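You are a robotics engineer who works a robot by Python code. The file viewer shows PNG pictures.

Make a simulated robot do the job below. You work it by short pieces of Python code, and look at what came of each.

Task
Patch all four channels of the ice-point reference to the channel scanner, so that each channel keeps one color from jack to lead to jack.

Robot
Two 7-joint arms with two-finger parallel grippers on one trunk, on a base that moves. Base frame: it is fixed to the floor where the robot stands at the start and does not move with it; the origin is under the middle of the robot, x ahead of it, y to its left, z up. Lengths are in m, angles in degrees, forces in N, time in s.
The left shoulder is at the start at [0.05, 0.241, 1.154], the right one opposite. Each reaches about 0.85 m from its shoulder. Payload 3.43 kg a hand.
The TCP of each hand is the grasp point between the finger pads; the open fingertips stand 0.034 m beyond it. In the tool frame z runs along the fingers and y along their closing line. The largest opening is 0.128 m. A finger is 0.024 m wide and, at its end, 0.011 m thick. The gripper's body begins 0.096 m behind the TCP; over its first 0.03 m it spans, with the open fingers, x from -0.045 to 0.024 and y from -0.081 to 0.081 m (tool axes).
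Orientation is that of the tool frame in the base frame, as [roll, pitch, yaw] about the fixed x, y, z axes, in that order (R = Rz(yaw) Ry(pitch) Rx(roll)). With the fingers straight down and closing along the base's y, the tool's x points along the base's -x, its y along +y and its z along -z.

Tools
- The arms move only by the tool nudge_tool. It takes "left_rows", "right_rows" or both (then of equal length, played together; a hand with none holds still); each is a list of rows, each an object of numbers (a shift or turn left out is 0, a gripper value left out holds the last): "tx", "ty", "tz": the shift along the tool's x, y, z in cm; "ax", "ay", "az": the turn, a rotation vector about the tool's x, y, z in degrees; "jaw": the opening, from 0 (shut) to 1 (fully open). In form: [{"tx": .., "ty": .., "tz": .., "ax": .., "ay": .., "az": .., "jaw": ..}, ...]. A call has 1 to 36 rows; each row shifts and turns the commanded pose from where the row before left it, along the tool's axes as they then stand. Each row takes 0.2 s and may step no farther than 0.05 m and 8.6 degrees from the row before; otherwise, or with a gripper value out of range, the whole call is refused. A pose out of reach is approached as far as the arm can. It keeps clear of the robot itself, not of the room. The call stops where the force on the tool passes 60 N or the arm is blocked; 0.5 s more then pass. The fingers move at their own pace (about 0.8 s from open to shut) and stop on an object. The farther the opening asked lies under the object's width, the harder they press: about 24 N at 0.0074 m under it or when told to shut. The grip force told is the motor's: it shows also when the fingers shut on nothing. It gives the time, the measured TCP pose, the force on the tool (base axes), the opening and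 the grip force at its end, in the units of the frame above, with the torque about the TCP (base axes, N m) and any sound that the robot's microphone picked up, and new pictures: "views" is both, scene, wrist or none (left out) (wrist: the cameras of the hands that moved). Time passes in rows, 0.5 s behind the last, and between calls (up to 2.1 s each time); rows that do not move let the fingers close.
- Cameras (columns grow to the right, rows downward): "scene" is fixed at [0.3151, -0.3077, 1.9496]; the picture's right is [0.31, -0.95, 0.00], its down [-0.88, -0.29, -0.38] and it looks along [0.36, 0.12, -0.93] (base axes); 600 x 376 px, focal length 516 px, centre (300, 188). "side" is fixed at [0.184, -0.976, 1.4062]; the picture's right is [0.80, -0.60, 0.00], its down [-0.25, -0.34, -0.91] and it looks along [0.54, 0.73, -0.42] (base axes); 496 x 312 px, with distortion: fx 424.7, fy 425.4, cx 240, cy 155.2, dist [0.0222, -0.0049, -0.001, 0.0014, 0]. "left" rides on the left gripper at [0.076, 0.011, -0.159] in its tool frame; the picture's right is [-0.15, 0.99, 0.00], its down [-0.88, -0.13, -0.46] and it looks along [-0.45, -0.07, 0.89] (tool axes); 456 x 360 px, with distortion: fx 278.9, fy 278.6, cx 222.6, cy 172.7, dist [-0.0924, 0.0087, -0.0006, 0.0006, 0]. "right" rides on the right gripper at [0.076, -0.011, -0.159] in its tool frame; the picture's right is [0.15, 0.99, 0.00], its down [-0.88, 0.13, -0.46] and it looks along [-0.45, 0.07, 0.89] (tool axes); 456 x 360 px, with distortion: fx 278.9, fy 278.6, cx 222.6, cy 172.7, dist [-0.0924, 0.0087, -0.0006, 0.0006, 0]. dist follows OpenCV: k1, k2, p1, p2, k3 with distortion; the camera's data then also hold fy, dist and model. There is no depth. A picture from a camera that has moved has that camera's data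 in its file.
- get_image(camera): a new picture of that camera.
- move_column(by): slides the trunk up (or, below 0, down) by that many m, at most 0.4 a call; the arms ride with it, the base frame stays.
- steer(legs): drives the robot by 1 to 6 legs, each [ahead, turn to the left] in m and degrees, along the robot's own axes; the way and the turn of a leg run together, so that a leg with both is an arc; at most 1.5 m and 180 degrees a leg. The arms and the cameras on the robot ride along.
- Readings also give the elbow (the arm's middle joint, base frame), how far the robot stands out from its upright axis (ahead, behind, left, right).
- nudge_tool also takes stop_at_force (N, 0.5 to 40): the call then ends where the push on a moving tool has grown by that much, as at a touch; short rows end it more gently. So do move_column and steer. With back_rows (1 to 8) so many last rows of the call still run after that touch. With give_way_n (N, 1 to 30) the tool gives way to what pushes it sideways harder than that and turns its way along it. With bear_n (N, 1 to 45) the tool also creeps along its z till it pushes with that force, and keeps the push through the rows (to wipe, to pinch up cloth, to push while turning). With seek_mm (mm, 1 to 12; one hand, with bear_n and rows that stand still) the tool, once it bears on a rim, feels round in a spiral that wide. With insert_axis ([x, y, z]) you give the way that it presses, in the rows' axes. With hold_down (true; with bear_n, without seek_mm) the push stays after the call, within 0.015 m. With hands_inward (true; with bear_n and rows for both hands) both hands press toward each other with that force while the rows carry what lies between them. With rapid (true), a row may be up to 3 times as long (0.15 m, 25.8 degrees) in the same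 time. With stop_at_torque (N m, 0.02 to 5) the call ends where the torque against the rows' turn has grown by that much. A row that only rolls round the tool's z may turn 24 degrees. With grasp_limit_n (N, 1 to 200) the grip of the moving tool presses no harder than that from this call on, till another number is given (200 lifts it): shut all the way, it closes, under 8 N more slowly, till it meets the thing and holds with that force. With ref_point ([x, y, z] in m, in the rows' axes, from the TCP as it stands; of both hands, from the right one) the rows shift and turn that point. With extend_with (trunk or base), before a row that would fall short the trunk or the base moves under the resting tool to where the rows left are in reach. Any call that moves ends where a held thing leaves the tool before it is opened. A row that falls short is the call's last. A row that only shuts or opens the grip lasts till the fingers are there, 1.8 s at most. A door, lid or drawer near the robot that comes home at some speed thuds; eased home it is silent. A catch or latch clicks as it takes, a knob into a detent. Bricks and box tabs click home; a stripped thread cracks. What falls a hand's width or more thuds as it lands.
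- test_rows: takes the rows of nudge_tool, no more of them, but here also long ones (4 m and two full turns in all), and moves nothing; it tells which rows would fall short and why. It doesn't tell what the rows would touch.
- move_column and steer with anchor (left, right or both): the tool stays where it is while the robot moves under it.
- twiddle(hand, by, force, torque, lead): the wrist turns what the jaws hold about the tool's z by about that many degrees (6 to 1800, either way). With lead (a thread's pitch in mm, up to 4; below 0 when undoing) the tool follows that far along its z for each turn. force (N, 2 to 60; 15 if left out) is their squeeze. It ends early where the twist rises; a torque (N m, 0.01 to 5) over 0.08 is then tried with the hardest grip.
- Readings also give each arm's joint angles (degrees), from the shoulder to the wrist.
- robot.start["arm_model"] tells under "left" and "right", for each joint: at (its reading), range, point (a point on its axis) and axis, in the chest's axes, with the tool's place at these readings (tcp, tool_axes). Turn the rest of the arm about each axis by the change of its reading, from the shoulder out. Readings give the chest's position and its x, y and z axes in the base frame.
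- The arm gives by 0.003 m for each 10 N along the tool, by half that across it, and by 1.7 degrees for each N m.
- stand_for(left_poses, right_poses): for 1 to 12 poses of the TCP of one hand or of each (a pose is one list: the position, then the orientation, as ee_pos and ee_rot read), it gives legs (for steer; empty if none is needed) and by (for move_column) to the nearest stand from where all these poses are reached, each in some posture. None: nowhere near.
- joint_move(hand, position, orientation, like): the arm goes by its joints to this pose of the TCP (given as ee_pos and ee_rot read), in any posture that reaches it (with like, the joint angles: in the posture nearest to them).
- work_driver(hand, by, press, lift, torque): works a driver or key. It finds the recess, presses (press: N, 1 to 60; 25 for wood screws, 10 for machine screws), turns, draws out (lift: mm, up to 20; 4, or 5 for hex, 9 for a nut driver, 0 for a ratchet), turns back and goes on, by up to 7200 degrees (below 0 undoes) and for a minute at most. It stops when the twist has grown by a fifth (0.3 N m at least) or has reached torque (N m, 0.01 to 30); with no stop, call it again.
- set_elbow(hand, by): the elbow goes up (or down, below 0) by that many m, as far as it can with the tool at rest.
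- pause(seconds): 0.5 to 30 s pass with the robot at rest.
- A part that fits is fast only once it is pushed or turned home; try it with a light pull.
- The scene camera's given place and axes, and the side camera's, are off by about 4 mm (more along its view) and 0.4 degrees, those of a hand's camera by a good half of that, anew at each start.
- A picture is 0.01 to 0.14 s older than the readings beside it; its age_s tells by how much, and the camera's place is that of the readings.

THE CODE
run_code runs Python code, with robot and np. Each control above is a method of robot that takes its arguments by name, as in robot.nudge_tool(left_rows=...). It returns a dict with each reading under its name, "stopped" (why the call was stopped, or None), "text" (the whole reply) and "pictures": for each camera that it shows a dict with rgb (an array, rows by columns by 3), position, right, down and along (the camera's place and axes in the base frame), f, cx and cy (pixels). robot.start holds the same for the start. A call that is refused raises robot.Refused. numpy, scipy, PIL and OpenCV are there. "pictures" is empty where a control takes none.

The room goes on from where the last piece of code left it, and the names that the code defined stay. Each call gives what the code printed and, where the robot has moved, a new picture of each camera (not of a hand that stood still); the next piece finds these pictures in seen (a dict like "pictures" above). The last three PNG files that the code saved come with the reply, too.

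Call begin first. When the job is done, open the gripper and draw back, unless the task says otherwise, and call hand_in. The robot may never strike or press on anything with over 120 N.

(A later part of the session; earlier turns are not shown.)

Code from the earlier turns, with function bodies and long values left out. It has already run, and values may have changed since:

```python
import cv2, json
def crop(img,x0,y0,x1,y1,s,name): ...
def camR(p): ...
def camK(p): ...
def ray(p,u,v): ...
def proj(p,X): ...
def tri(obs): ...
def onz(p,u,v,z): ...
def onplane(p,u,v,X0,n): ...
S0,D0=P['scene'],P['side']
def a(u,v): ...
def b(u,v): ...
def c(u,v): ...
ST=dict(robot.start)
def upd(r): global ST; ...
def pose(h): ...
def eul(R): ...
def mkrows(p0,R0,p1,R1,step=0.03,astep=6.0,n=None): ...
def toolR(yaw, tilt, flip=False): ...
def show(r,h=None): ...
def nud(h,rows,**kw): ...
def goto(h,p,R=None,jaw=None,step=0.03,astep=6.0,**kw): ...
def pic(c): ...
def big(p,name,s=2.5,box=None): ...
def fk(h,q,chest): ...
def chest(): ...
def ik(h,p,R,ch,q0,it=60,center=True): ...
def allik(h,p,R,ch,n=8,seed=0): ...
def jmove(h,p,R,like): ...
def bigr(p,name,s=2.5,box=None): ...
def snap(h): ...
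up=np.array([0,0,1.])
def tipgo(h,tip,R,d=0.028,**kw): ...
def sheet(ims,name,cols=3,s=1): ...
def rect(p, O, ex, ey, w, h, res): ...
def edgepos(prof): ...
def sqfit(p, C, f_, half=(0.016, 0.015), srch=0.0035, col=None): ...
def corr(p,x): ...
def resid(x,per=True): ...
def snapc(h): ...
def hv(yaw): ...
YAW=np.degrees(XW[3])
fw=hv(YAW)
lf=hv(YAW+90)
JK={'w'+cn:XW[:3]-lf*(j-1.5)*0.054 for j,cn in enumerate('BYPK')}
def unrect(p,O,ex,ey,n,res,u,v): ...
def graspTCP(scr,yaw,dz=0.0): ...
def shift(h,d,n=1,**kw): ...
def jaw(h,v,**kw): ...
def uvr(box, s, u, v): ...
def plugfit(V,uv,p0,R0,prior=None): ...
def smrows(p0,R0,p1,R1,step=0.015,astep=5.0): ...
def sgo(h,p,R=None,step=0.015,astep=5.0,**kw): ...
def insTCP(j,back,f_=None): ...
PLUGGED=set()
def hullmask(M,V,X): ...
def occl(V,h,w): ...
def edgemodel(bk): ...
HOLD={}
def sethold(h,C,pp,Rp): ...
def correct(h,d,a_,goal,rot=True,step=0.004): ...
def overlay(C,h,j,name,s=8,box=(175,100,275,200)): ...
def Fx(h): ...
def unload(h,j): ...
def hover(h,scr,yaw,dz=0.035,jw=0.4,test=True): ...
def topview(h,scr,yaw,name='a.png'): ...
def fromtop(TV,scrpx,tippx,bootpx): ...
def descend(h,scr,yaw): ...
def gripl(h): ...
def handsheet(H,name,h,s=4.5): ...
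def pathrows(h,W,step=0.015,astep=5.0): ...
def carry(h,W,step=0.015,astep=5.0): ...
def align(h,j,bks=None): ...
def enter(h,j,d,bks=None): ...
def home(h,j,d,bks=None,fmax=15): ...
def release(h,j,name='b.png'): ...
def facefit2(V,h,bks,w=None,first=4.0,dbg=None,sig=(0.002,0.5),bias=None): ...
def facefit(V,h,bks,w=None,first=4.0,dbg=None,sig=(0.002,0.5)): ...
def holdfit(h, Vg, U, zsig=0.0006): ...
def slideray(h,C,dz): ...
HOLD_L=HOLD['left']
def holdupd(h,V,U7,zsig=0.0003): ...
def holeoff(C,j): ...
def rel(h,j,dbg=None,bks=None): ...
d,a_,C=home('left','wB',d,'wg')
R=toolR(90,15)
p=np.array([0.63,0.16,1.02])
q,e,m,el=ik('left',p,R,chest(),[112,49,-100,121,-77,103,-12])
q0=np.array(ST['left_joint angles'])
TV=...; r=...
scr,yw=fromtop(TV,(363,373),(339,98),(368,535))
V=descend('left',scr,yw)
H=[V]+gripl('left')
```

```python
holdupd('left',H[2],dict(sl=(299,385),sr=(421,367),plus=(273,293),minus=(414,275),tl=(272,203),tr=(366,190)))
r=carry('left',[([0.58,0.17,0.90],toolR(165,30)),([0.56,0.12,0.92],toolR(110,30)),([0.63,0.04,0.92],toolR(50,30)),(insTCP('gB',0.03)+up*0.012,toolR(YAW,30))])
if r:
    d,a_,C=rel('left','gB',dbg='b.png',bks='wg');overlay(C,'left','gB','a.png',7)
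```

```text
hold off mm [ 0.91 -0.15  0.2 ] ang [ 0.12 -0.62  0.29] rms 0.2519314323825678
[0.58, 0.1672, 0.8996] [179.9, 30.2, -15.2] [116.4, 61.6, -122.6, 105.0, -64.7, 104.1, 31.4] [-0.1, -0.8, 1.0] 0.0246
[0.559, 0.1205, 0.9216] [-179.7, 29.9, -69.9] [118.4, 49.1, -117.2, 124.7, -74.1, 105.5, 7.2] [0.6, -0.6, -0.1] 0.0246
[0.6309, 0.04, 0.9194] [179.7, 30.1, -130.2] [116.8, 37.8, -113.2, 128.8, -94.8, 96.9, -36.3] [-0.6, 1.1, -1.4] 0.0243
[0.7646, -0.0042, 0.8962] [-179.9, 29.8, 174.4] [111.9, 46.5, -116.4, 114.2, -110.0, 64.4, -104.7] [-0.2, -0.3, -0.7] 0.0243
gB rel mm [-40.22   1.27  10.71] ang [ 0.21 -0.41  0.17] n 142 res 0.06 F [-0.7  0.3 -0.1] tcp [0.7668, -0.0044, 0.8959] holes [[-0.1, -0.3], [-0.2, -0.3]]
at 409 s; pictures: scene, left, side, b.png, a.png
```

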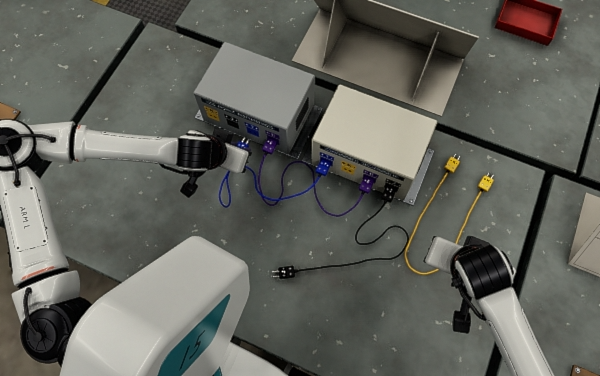

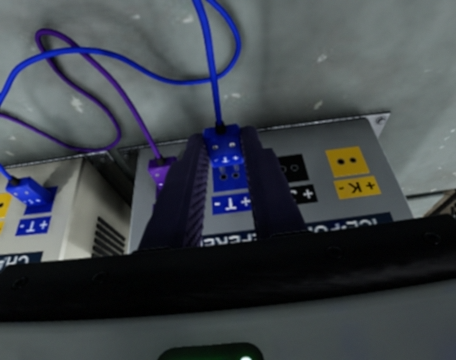

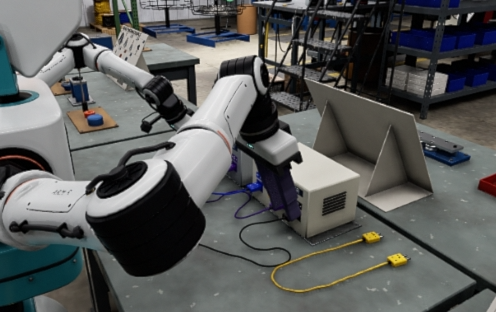

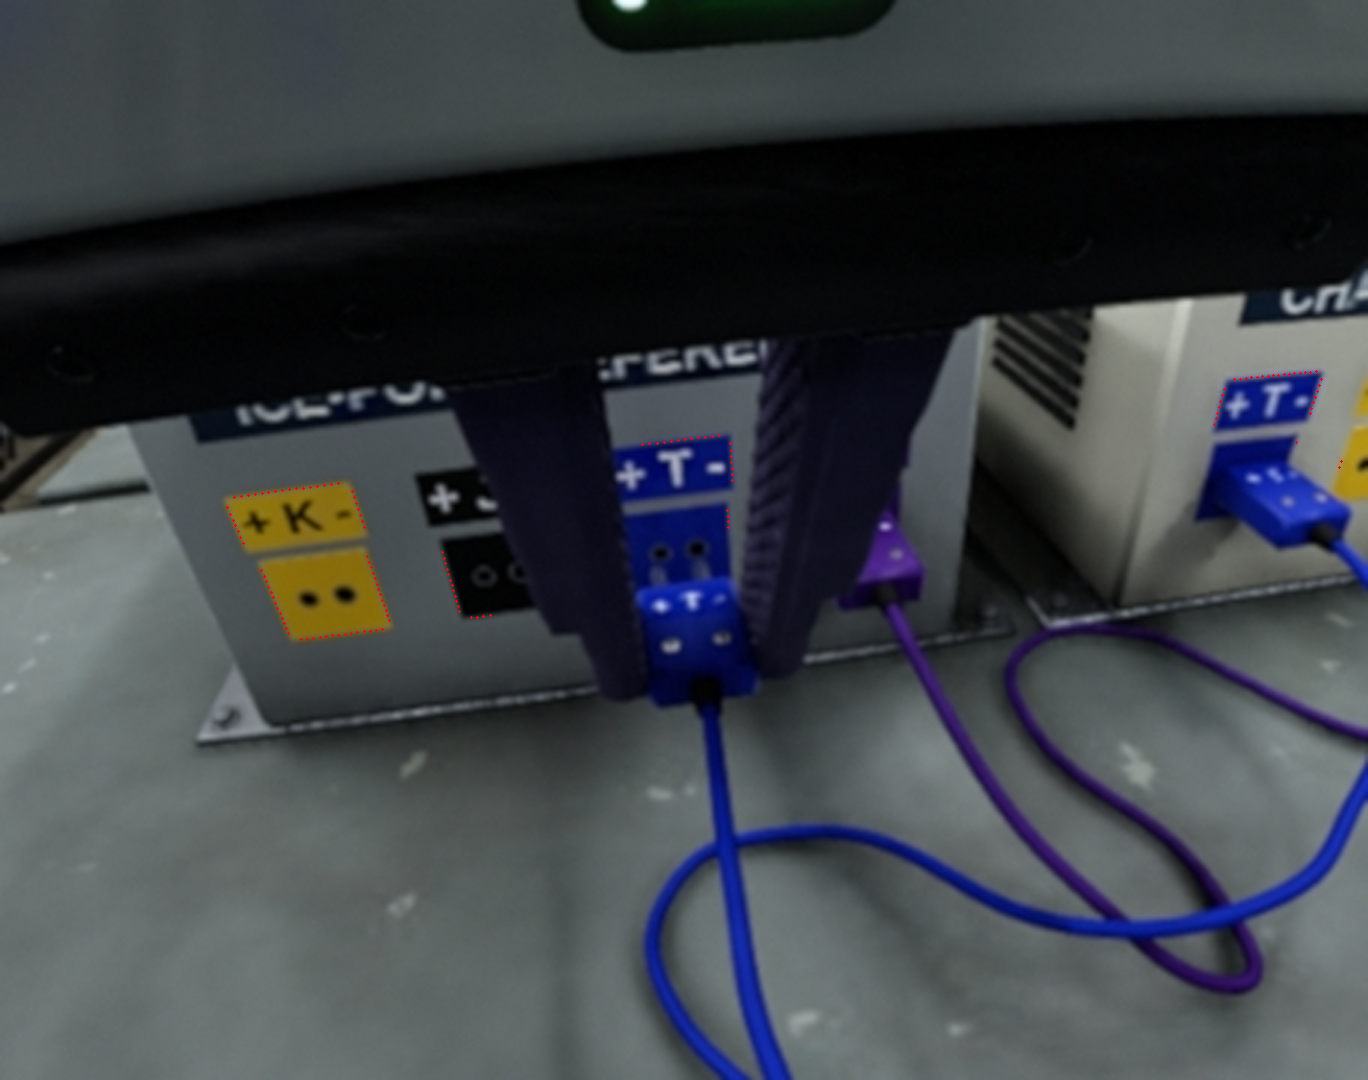

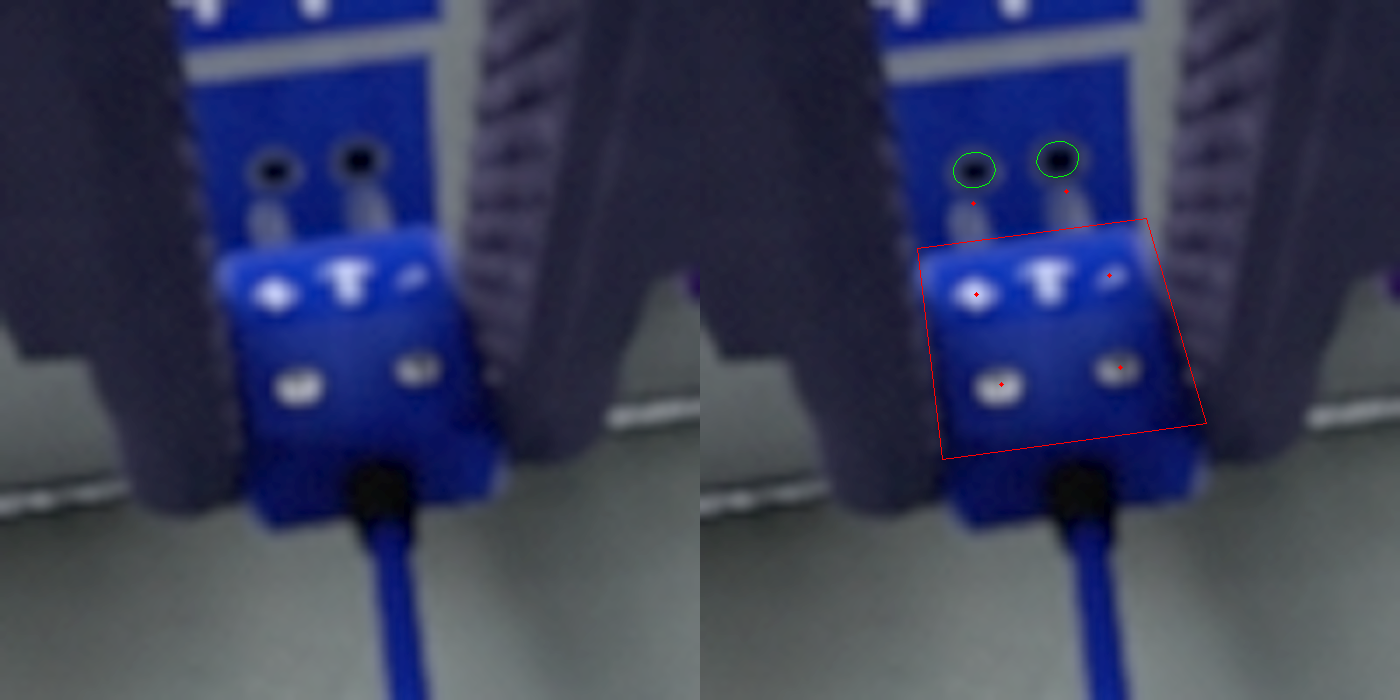

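```python
holdupd('left',C,dict(sl=(299,386),sr=(418,369),plus=(274,294),minus=(411,275),tl=(268,203),tr=(365,191)))
def plugin(h,j,bks):
    d,a_,C=align(h,j,bks)
    d,a_,C=enter(h,j,d,bks)
    if d[0]>-0.0135:
        d,a_,C=home(h,j,d,bks);overlay(C,h,j,'a.png',7)
        if d[0]>-0.0015: release(h,j)
    else: overlay(C,h,j,'a.png',7)
    return d,a_,C
d,a_,C=plugin('left','gB','wg')
```

```text
hold off mm [0.94 0.07 0.13] ang [ 0.27 -0.79  0.46] rms 0.20073777713361693
gB rel mm [-40.64   1.18  10.62] ang [ 0.35 -0.58  0.33] n 142 res 0.06 F [-0.  -0.5 -0.6] tcp [0.7663, -0.0046, 0.8958] holes [[-0.0, -0.3], [-0.1, -0.4]]
gB rel mm [-23.72  -0.06  -0.41] ang [-0.08 -0.59 -0.19] n 127 res 0.05 F [-0.8  0.1 -1.1] tcp [0.7825, -0.0065, 0.8838] holes [[-0.0, -0.4], [-0.1, -0.3]]
gB rel mm [-20.36  -0.68  -0.79] ang [-0.08 -0.7  -0.18] n 126 res 0.05 F [ 0.4 -0.2  0.3] tcp [0.7866, -0.0067, 0.8845] holes [[0.1, -0.4], [-0.2, -0.2]]
gB rel mm [-20.47   0.12   1.15] ang [-0.1  -0.72 -0.19] n 124 res 0.05 F [-0.6  0.4  0.1] tcp [0.7848, -0.0064, 0.8853] holes [[-0.0, -0.1], [-0.1, 0.2]]
gB rel mm [-20.56   0.02   1.05] ang [-0.1  -0.72 -0.19] n 125 res 0.05 F [-0.4 -0.1 -0.1] tcp [0.7847, -0.0065, 0.8852] holes [[-0.0, -0.1], [-0.1, 0.1]]
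gB rel mm [-10.17  -0.14  -0.87] ang [-0.06 -0.5  -0.16] n 120 res 0.06 F [-3.8 -0.4  0.8] tcp [0.7958, -0.0066, 0.8828] 
gB rel mm [-8.3  -0.18 -0.92] ang [ 0.16 -0.67 -0.09] n 126 res 0.06 F [-2.6  1.  -0.3] tcp [0.7974, -0.0078, 0.8835] 
gB rel mm [-6.9  -0.13 -0.93] ang [ 0.16 -0.65 -0.08] n 124 res 0.06 F [-3.4 -0.3 -0.4] tcp [0.7992, -0.0075, 0.8834] 
gB rel mm [-5.63 -0.1  -0.85] ang [ 0.16 -0.36 -0.11] n 127 res 0.07 F [-5.1 -0.5 -0.9] tcp [0.8005, -0.0074, 0.8836] 
gB rel mm [-4.88 -0.05 -0.79] ang [ 0.12 -0.16 -0.22] n 124 res 0.06 F [-7.9 -0.9 -0.8] tcp [0.8011, -0.0073, 0.8849] 
gB rel mm [-3.93 -0.15 -0.72] ang [ 0.23 -0.05 -0.07] n 127 res 0.06 F [-10.6   0.4   0. ] tcp [0.8024, -0.0072, 0.8848] 
gB rel mm [-1.54 -0.42 -0.79] ang [ 0.27 -0.18  0.01] n 125 res 0.06 F [-8.3  1.1 -1. ] tcp [0.8043, -0.008, 0.8845] 
gB rel mm [ 0.4  -0.37 -0.82] ang [ 0.19 -0.17 -0.12] n 124 res 0.05 F [-9.3 -0.3 -0.1] tcp [0.8076, -0.0094, 0.8848] 
gB rel mm [ 0.48 -0.31 -0.8 ] ang [ 0.28  0.08 -0.04] n 130 res 0.05 F [-14.2   1.9   0.1] tcp [0.8078, -0.0095, 0.885] 
gB rel mm [ 0.51 -0.25 -0.8 ] ang [ 0.35  0.28 -0.01] n 127 res 0.06 F [-18.7   2.2   0.8] tcp [0.8079, -0.0095, 0.8852] 
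gB rel mm [ 0.72 -0.22 -0.85] ang [0.28 0.22 0.07] n 117 res 0.05 F [-13.4  -0.    0.3] tcp [0.8079, -0.0095, 0.8851] 
gB rel mm [ 0.73 -0.2  -0.9 ] ang [ 0.23  0.01 -0.01] n 116 res 0.06 F [-11.    0.5   0.3] tcp [0.8078, -0.0094, 0.8849] 
gB rel mm [ 0.71 -0.22 -0.94] ang [ 0.26 -0.31 -0.02] n 116 res 0.05 F [-5.9  0.4 -1. ] tcp [0.8077, -0.0093, 0.8847] 
gB rel mm [ 0.72 -0.22 -0.96] ang [ 0.29 -0.4   0.  ] n 116 res 0.06 F [-2.4  0.5 -2.5] tcp [0.8076, -0.0093, 0.8846] 
gB rel mm [ 0.87 -0.17 -1.03] ang [ 0.26 -0.53  0.1 ] n 116 res 0.05 F [-0.6  1.9 -2. ] tcp [0.8075, -0.0094, 0.8845] 
gB rel mm [ 0.84 -0.16 -1.02] ang [ 0.22 -0.47  0.04] n 116 res 0.05 F [-2.3  0.9 -3.3] tcp [0.8076, -0.0093, 0.8845] 
gB rel mm [ 0.79 -0.21 -0.98] ang [ 0.21 -0.62  0.05] n 118 res 0.05 F [-0.7  0.3 -3.2] tcp [0.8075, -0.0093, 0.8845] 
gB rel mm [ 0.77 -0.2  -0.96] ang [ 0.18 -0.61  0.03] n 118 res 0.05 F [-1.7  0.8 -2.5] tcp [0.8075, -0.0093, 0.8844] 
None [0.786, -0.005, 0.9357] [-0.5, 0.6, -0.7]
at 444 s; pictures: scene, left, side, a.png, b.png
```

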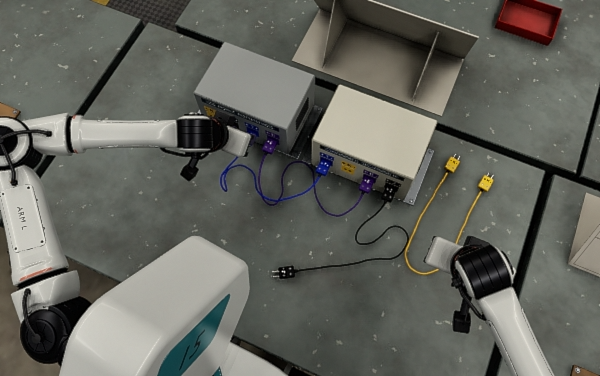

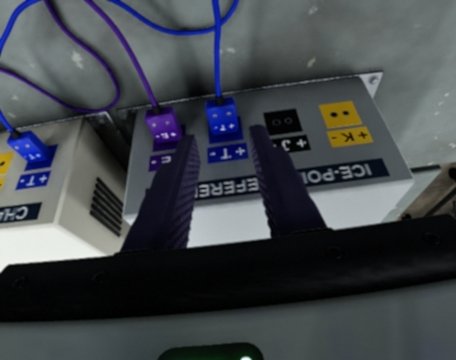

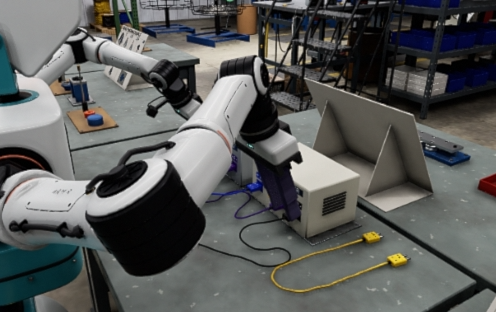

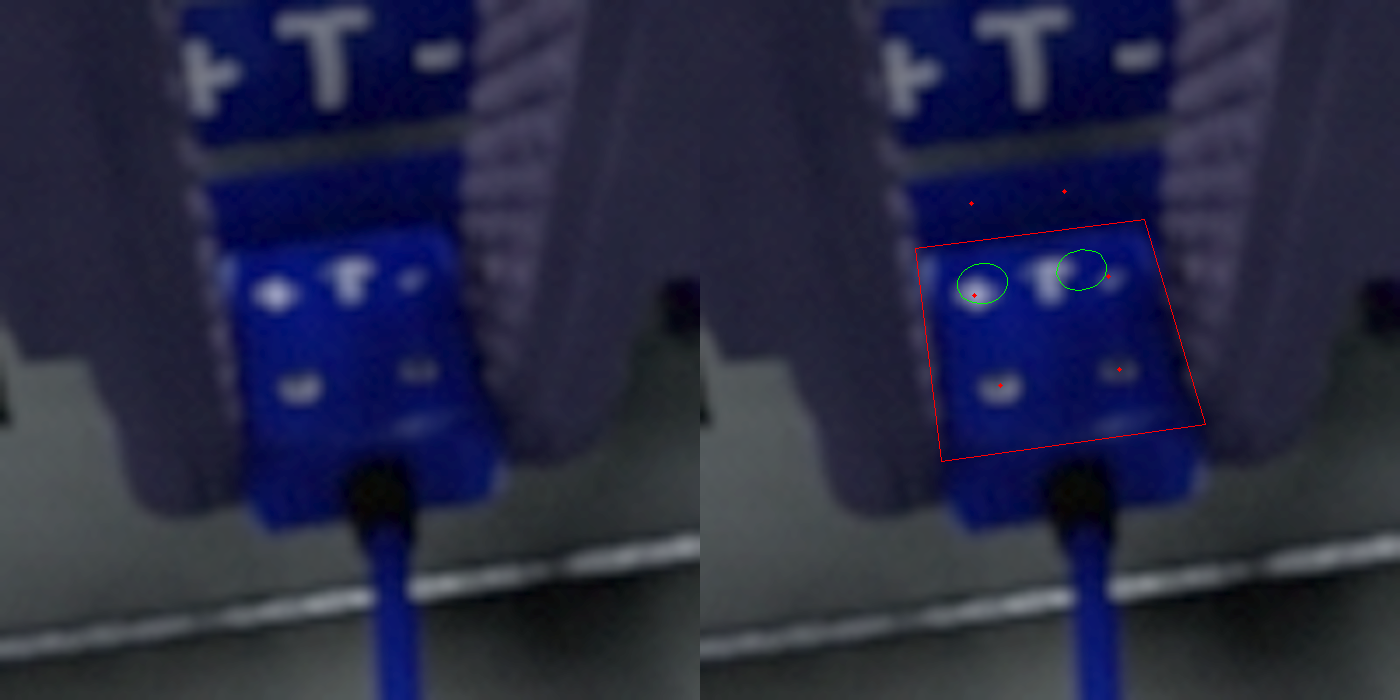

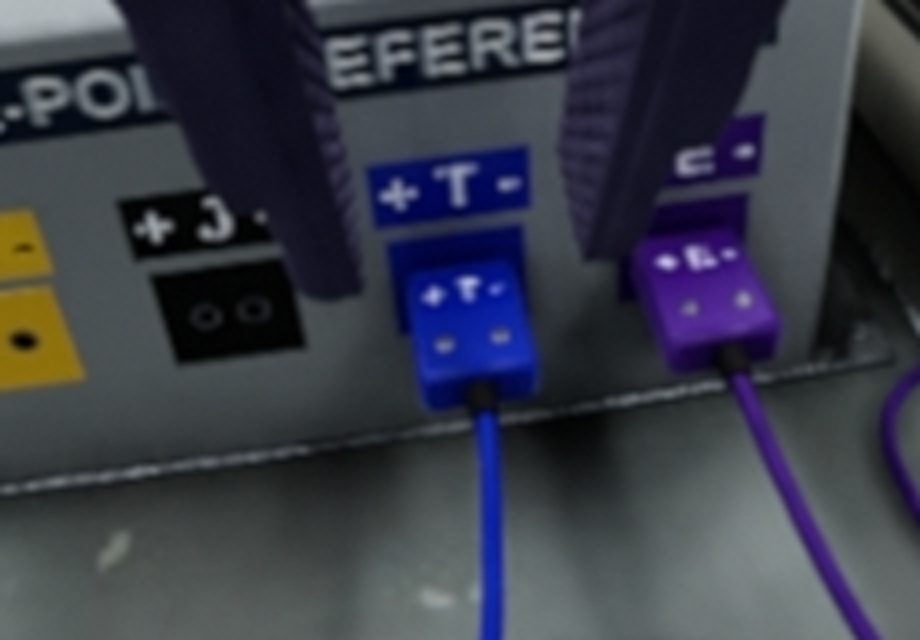

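```python
def plen(pts,z=0.803):
    X=np.array([onz(S0,*c(*p_)[1:],z) for p_ in pts]);return np.linalg.norm(np.diff(X,axis=0),axis=1).sum()
print('black',plen([(570,341),(650,327),(745,309),(800,307),(850,300),(885,313),(907,345),(905,385),(880,412),(830,422),(760,437),(680,444),(585,454)]))
print('yellow',plen([(1045,157),(1000,228),(955,290),(920,355),(908,395),(920,435),(960,457),(1010,443),(1060,385),(1095,305),(1146,213)]))
r=goto('left',[0.70,0.0,0.98],toolR(YAW,25),jaw=0.4)
r=goto('left',[0.58,-0.05,0.96],toolR(80,20));print(r['left_joint angles'])
p0,R0=pose('left');R=toolR(114,30);p=graspTCP([0.558,-0.20],114,0.04)
print(robot.test_rows(left_rows=mkrows(p0,R0,p,R)+mkrows(p,R,p-up*0.04,R))['text'])
```

```text
black 0.567616517773823
yellow 0.5684367485919829
[124.9, 21.0, -110.7, 114.4, -65.0, 91.9, -9.4]
every row is in reach
at 449 s; pictures: scene, left, side
```

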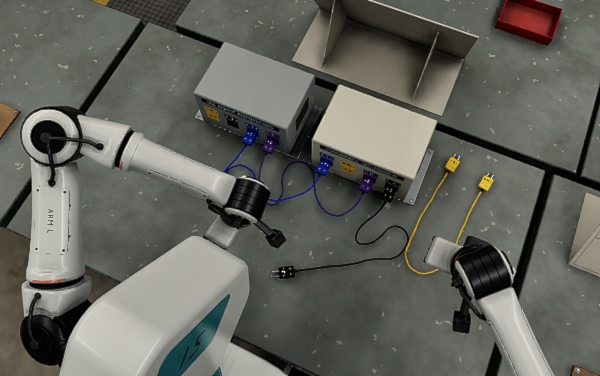

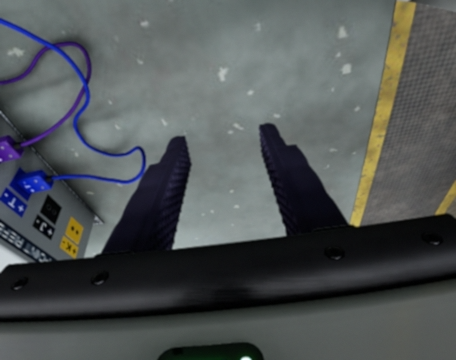

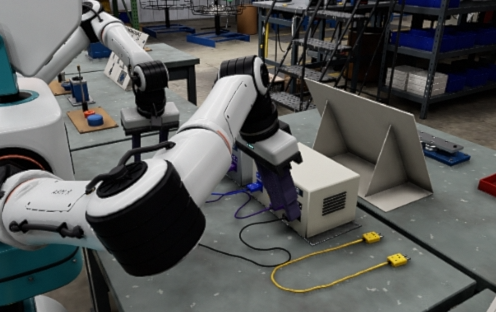

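```python
r=goto('right',[0.62,-0.63,1.05],toolR(YAW,20));show(r,'right')
r=goto('left',[0.57,-0.17,0.93],toolR(108,28))
r=hover('left',[0.558,-0.20],114)
if r: show(r,'left');TV=topview('left',[0.558,-0.20],114)
```

```text
time 450.6; stopped None; 
right pos [0.618, -0.6284, 1.0464] rot [179.9, 20.0, 174.0] F [0.2, -0.6, -0.4] M [0.0, 0.01, -0.01] w 0.0374 0.0 
   q [138.2, 75.1, -115.6, 100.2, -82.2, 90.3, -157.9] elb [0.2663, -0.6854, 1.1675]
   EXTRA: ["right joints allow a turn about the tool's z of: [330.0, -10.0]"]
time 453.3; stopped None; 
left pos [0.5617, -0.2076, 0.869] rot [-179.8, 30.0, -66.2] F [-0.4, -0.7, 0.8] M [-0.02, -0.01, -0.04] w 0.0515 0.1 
   q [108.3, -15.1, -117.7, 71.9, -52.1, 95.7, 16.4] elb [0.563, -0.0377, 1.1829]
   EXTRA: ["left joints allow a turn about the tool's z of: [190.0, -20.0]"]
at 454 s; pictures: scene, right, left, side, a.png
```

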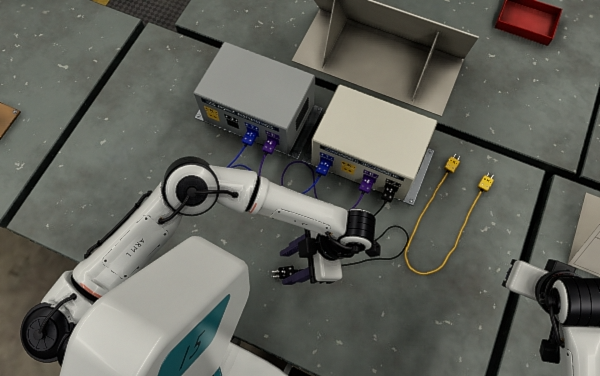

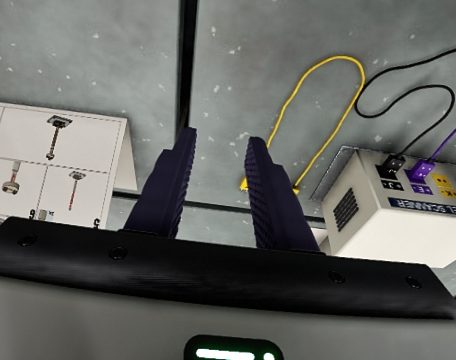

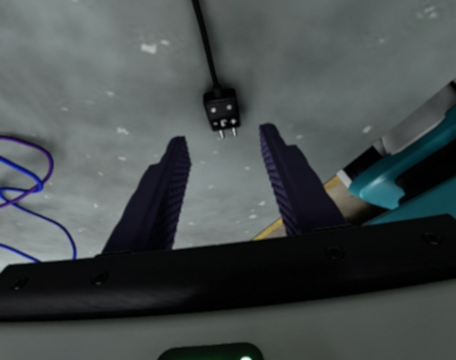

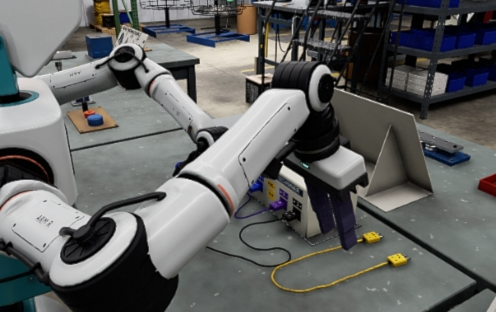

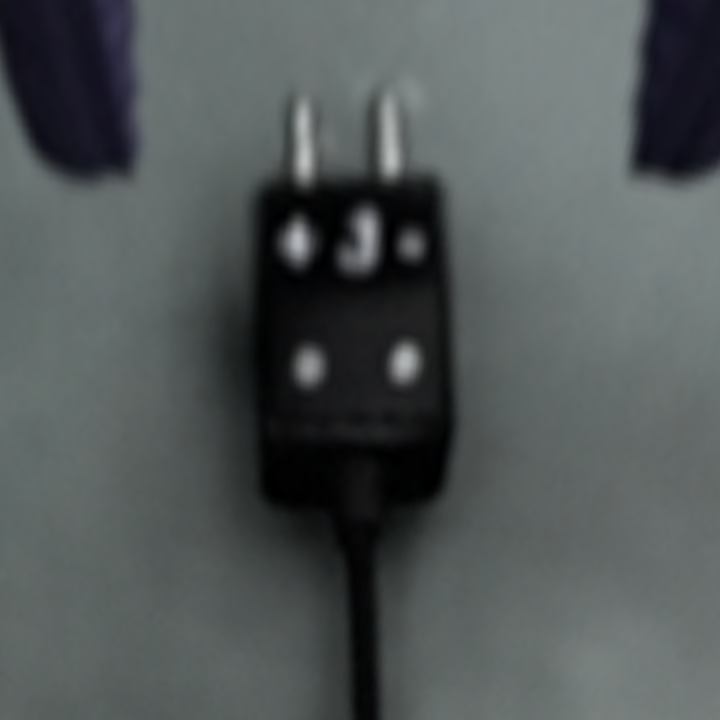

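```python
scr,yw=fromtop(TV,(356,365),(345,90),(357,520));print(scr,yw)
V=descend('left',scr,yw)
H=[V]+gripl('left');handsheet(H,'a.png','left')
HOLD['left']=HOLD_L;overlay(H[2],'left','gB','b.png',7)
```

```text
[ 0.5579 -0.2008  0.8105] 115.59853709253446
STOPPED stopped in row 9 (left hand): the force on the tool changed by as much as was asked; the commanded pose now lies on the row's line, as far along as the tool got
touch True [0.5625, -0.2093, 0.8361] [179.9, 29.6, -64.3] aim [ 0.5618 -0.2089  0.8361]
w 0.0242 23.6 [0.2, 0.5, 0.4]
w 0.0242 24.1 [0.2, 0.8, -0.2]
at 465 s; pictures: scene, left, side, a.png, b.png
```

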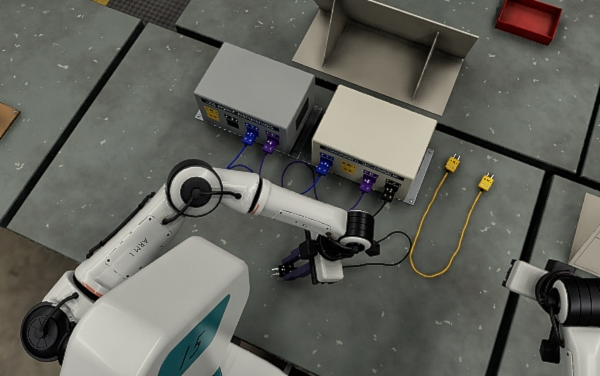

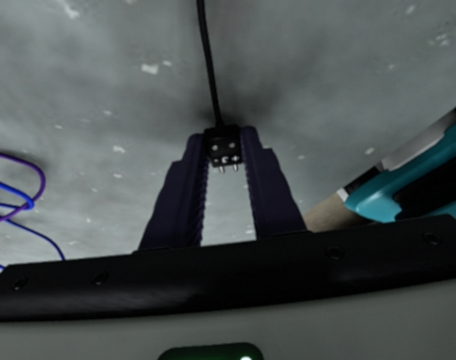

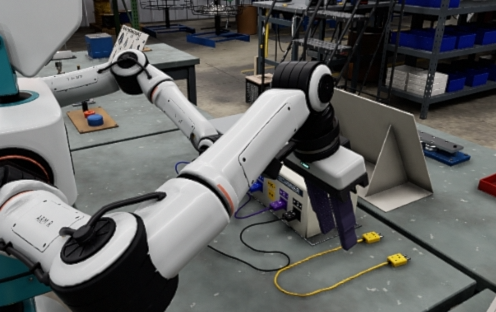

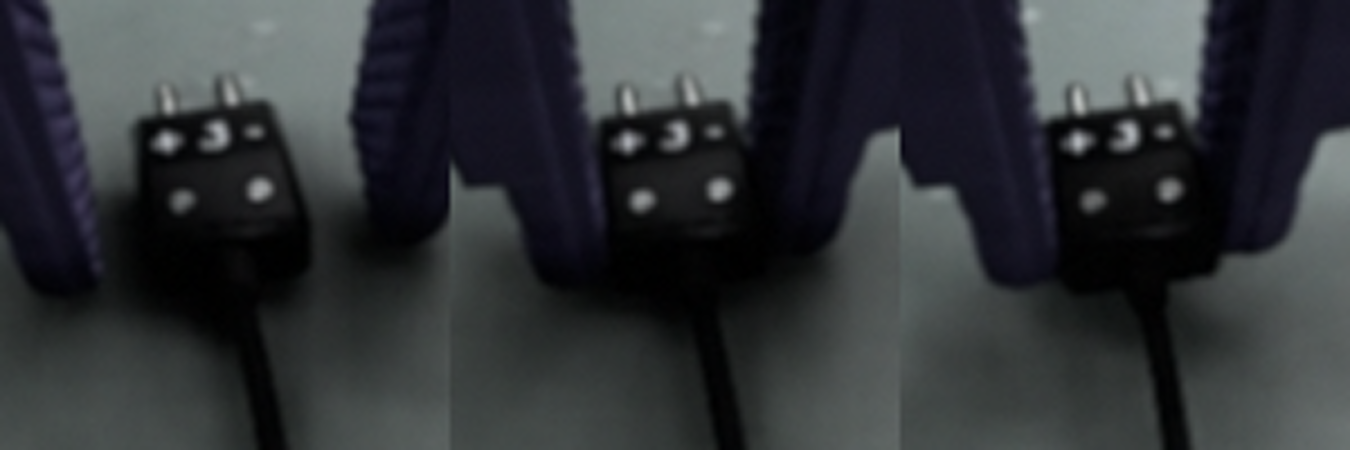

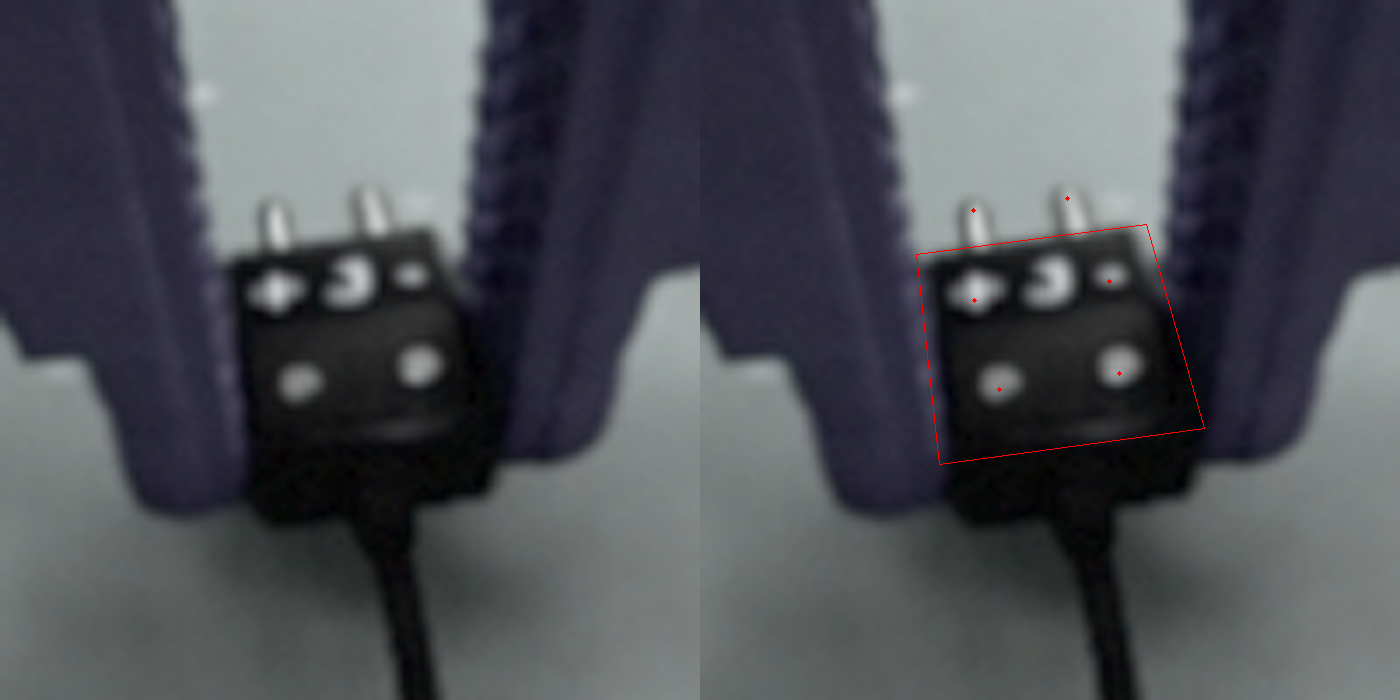

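```python
holdupd('left',H[2],dict(sl=(299,383),sr=(420,366),plus=(276,291),minus=(411,275),tl=(274,203),tr=(368,190)))
def carry(h,W,step=0.015,astep=5.0,**kw):
    t=robot.test_rows(**{h+'_rows':pathrows(h,W)})['text']
    if 'every row is in reach' not in t: print('TEST',t);return None
    for p,R in W:
        r=sgo(h,p,R,step,astep,**kw);print(r[h+'_ee_pos'],r[h+'_ee_rot'],r[h+'_joint angles'],r[h+'_ft_force'],r[h+'_grip_width'])
        if r['stopped']: return None
    return r
r=carry('left',[([0.56,-0.18,0.93],toolR(112,30)),([0.58,-0.04,0.98],toolR(85,30)),([0.68,0.045,0.97],toolR(30,30))],stop_at_force=4)
```

```text
hold off mm [ 1.18 -0.26  0.08] ang [ 0.18 -0.42 -0.06] rms 0.12687250189806898
[0.5593, -0.1795, 0.9302] [-179.7, 30.2, -67.6] [115.4, -8.4, -112.8, 79.4, -50.4, 100.2, 16.3] [-0.9, -0.1, 0.8] 0.0242
[0.5813, -0.0399, 0.9798] [-180.0, 29.8, -95.1] [126.4, 16.2, -111.2, 109.6, -61.9, 101.1, -5.9] [0.2, -0.1, -0.3] 0.0242
[0.6804, 0.0431, 0.9705] [179.7, 29.8, -150.1] [126.4, 44.6, -114.7, 125.5, -95.6, 89.4, -66.5] [0.2, 0.9, -1.2] 0.0242
at 481 s; pictures: scene, left, side
```

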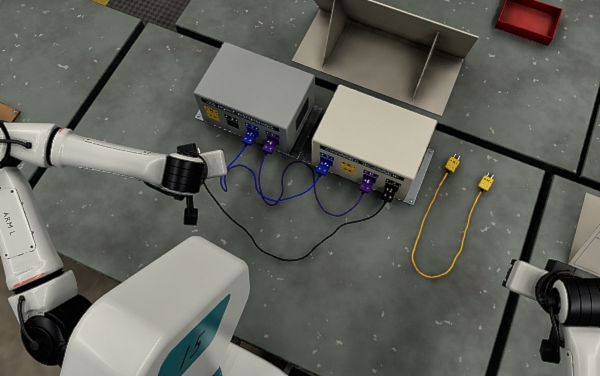

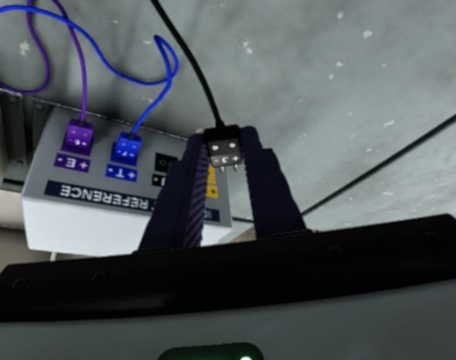

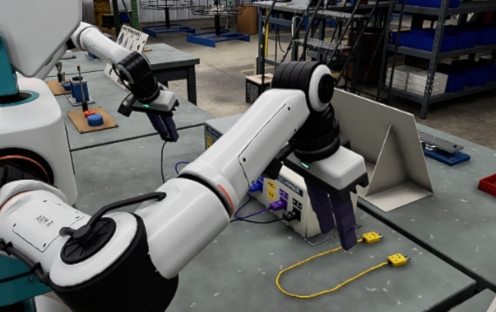

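```python
r=carry('left',[(insTCP('gK',0.04)+up*0.05,toolR(YAW,30)),(insTCP('gK',0.03)+up*0.012,toolR(YAW,30))],stop_at_force=4)
if r:
    d,a_,C=rel('left','gK',dbg='b.png',bks='wg');overlay(C,'left','gK','a.png',7)
```

```text
[0.7586, 0.0531, 0.9358] [-179.8, 30.2, 173.9] [119.9, 57.3, -118.1, 117.5, -104.5, 65.6, -115.4] [-0.4, 0.5, -0.1] 0.0242
[0.7707, 0.0492, 0.8956] [-179.8, 30.2, 173.9] [114.1, 55.3, -119.6, 115.0, -110.0, 61.3, -112.9] [0.3, -0.4, -0.3] 0.0242
gK rel mm [-39.68  -0.3   11.15] ang [ 0.29 -0.66 -0.71] n 40 res 0.08 F [ 0.7 -0.1  0.2] tcp [0.7706, 0.0493, 0.8957] holes [[-0.1, -0.3], [-0.3, -0.3]]
at 488 s; pictures: scene, left, side, b.png, a.png
```

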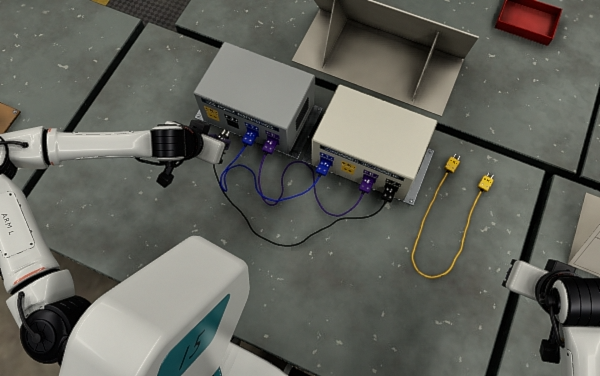

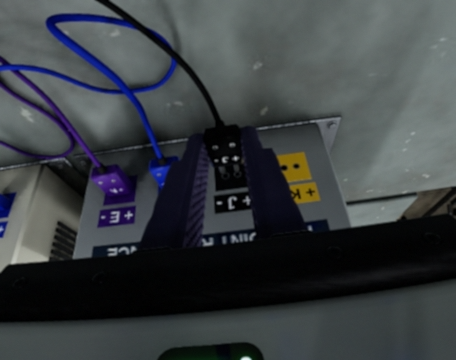

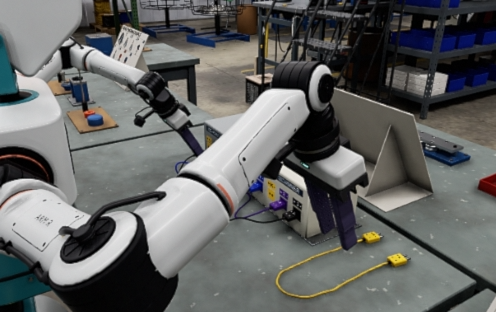

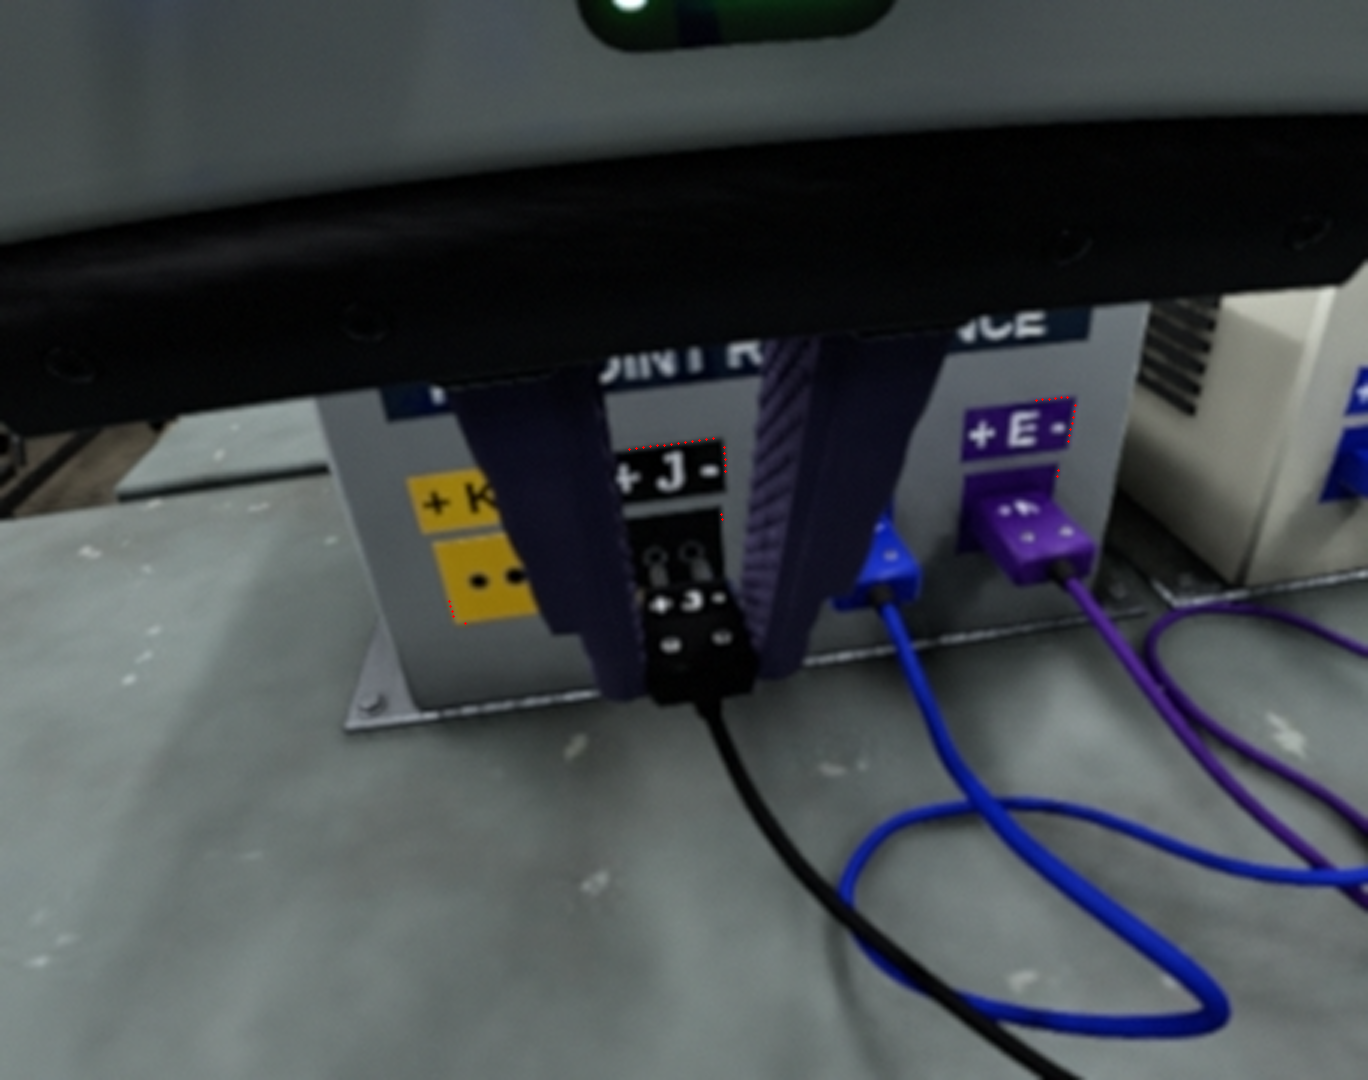

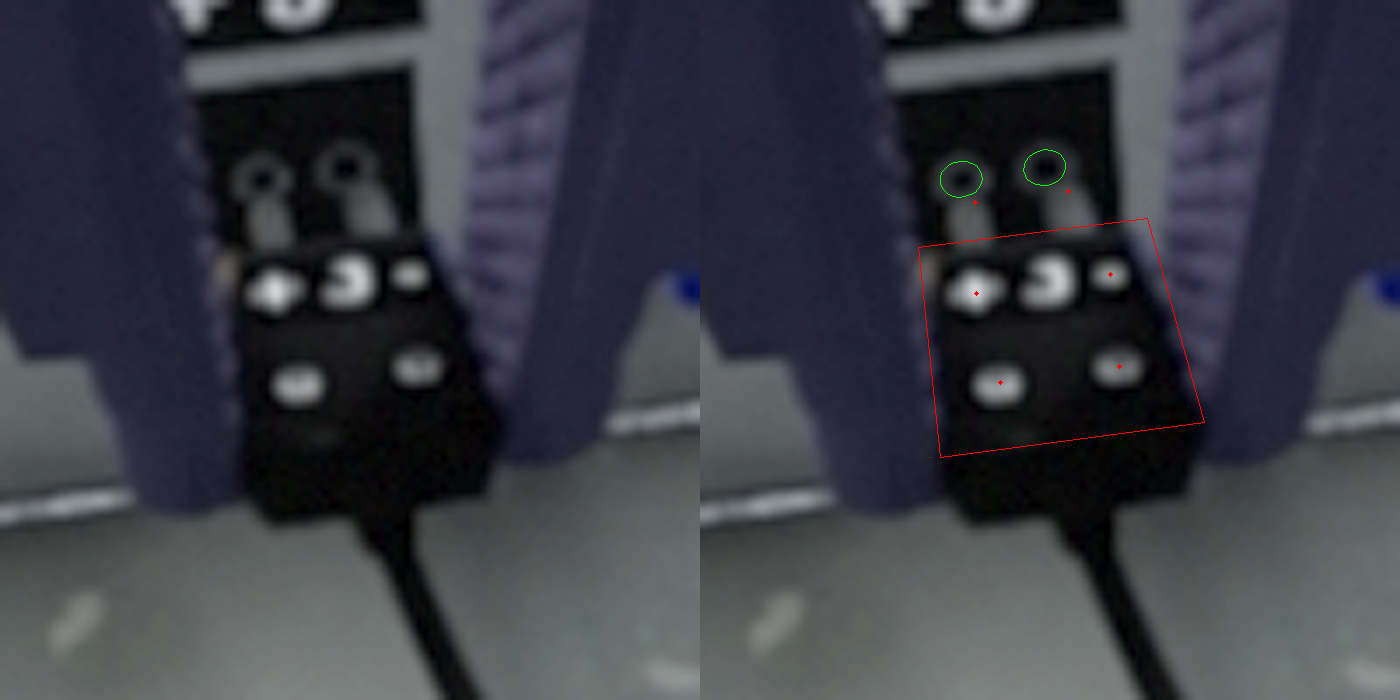

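```python
occl0=occl
def occl(V,h,w):
    if h=='left' and 0.02<w<0.03:
        M=np.zeros(V['rgb'].shape[:2],np.uint8)
        for poly in ([(440,385),(600,365),(612,470),(640,590),(650,700),(610,700),(580,635),(552,632),(500,500)],[(765,340),(955,330),(900,470),(852,595),(822,600),(803,672),(755,680),(745,580)],[(635,560),(735,555),(760,700),(650,710)],[(0,445),(450,388),(950,328),(1368,290),(1368,0),(0,0)]):
            cv2.fillPoly(M,[np.array([(455-u/3,359-v/3) for u,v in poly]).round().astype(np.int32)],1)
        for k in PLUGGED:
            hullmask(M,V,np.array([JK[k]-fw*a_+lf*b_+up*c_ for a_ in (0,0.045) for b_ in (-0.013,0.013) for c_ in (-0.007,0.007)]))
        return cv2.dilate(M,np.ones((7,7),np.uint8))
    return occl0(V,h,w)
holdupd('left',C,dict(sl=(298,384),sr=(418,367),plus=(275,291),minus=(409,275),tl=(268,202),tr=(365,190)))
slideray('left',C,0.0003)
d,a_,C=plugin('left','gK','wg')
```

```text
hold off mm [1.25 0.08 0.1 ] ang [ 0.51 -0.7   0.36] rms 0.18324767795133035
gK rel mm [-39.9    0.09  11.54] ang [ 0.58 -0.82 -0.28] n 101 res 0.07 F [-0.4  0.1 -0.8] tcp [0.7706, 0.0494, 0.8958] holes [[-0.1, -0.4], [-0.2, -0.3]]
gK rel mm [-23.75  -1.15  -0.7 ] ang [ 0.63 -0.78 -0.26] n 107 res 0.07 F [-0.1  1.1 -0.2] tcp [0.7871, 0.0468, 0.8836] holes [[-0.0, -0.1], [-0.1, -0.3]]
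gK rel mm [-19.15  -0.34  -0.74] ang [ 0.62 -0.86 -0.26] n 110 res 0.07 F [ 0.8  0.5 -0.4] tcp [0.7923, 0.0469, 0.8842] holes [[-0.1, -0.4], [-0.0, -0.3]]
gK rel mm [-19.14  -0.26   0.35] ang [ 0.63 -0.89 -0.21] n 111 res 0.06 F [ 0.1  0.  -0.8] tcp [0.7929, 0.0464, 0.8843] holes [[-0.1, -0.5], [-0.1, -0.2]]
gK rel mm [-10.59  -0.34  -0.72] ang [ 0.63 -0.64 -0.25] n 112 res 0.06 F [-3.2  0.4 -2.9] tcp [0.8018, 0.046, 0.8839] 
gK rel mm [-9.46 -0.36 -0.72] ang [ 0.58 -0.44 -0.24] n 112 res 0.07 F [-4.3  0.7 -1.4] tcp [0.8023, 0.0481, 0.8848] 
gK rel mm [-6.99 -0.32 -0.73] ang [ 0.59 -0.48 -0.16] n 110 res 0.06 F [-2.8 -0.  -2.8] tcp [0.8038, 0.0466, 0.883] 
gK rel mm [-5.85 -0.36 -0.72] ang [ 0.6  -0.35 -0.12] n 110 res 0.05 F [-5.5  0.3 -2.8] tcp [0.8063, 0.046, 0.8841] 
gK rel mm [-4.87 -0.32 -0.68] ang [ 0.44 -0.19 -0.16] n 107 res 0.07 F [-8.2  0.2 -1.2] tcp [0.8062, 0.0453, 0.8837] 
gK rel mm [-4.08 -0.3  -0.56] ang [ 0.44  0.32 -0.14] n 108 res 0.05 F [-11.6   1.3  -2. ] tcp [0.8075, 0.0463, 0.886] 
gK rel mm [-1.35 -0.07 -0.65] ang [ 0.36  0.19 -0.3 ] n 111 res 0.05 F [-8.6 -1.3 -2.2] tcp [0.8107, 0.0464, 0.8839] 
gK rel mm [ 0.13  0.02 -0.69] ang [ 0.36  0.12 -0.3 ] n 111 res 0.05 F [-9.1 -1.1 -2.2] tcp [0.8122, 0.0466, 0.8843] 
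gK rel mm [ 0.33  0.02 -0.69] ang [ 0.42  0.29 -0.26] n 112 res 0.05 F [-14.1   0.2  -1.7] tcp [0.8125, 0.0465, 0.8844] 
gK rel mm [ 0.4   0.07 -0.69] ang [ 0.54  0.44 -0.12] n 113 res 0.05 F [-19.5   1.7   1.2] tcp [0.8126, 0.0464, 0.8845] 
gK rel mm [ 0.37  0.08 -0.67] ang [ 0.58  0.51 -0.1 ] n 113 res 0.05 F [-13.7  -0.3  -3.1] tcp [0.8126, 0.0464, 0.8846] 
gK rel mm [ 0.38  0.08 -0.73] ang [ 0.54  0.16 -0.08] n 112 res 0.06 F [-8.   0.5 -3.2] tcp [0.8124, 0.0463, 0.8843] 
gK rel mm [ 0.36  0.08 -0.71] ang [ 0.52  0.03 -0.07] n 113 res 0.06 F [-5.7  0.2 -3.7] tcp [0.8123, 0.0464, 0.8842] 
gK rel mm [ 0.42  0.09 -0.74] ang [ 0.53 -0.15 -0.09] n 113 res 0.06 F [-3.2  0.8 -3.5] tcp [0.8123, 0.0464, 0.8841] 
gK rel mm [ 0.36  0.11 -0.75] ang [ 0.46 -0.21 -0.15] n 114 res 0.05 F [-2.3  0.9 -2.3] tcp [0.8122, 0.0465, 0.884] 
gK rel mm [ 0.35  0.11 -0.72] ang [ 0.46 -0.18 -0.17] n 113 res 0.05 F [-0.   0.2 -4.9] tcp [0.8122, 0.0465, 0.884] 
gK rel mm [ 0.35  0.12 -0.74] ang [ 0.49 -0.25 -0.17] n 113 res 0.06 F [ 1.1  0.  -5.9] tcp [0.8122, 0.0465, 0.8839] 
None [0.792, 0.0473, 0.9352] [0.3, 0.2, 0.6]
at 522 s; pictures: scene, left, side, a.png, b.png
```

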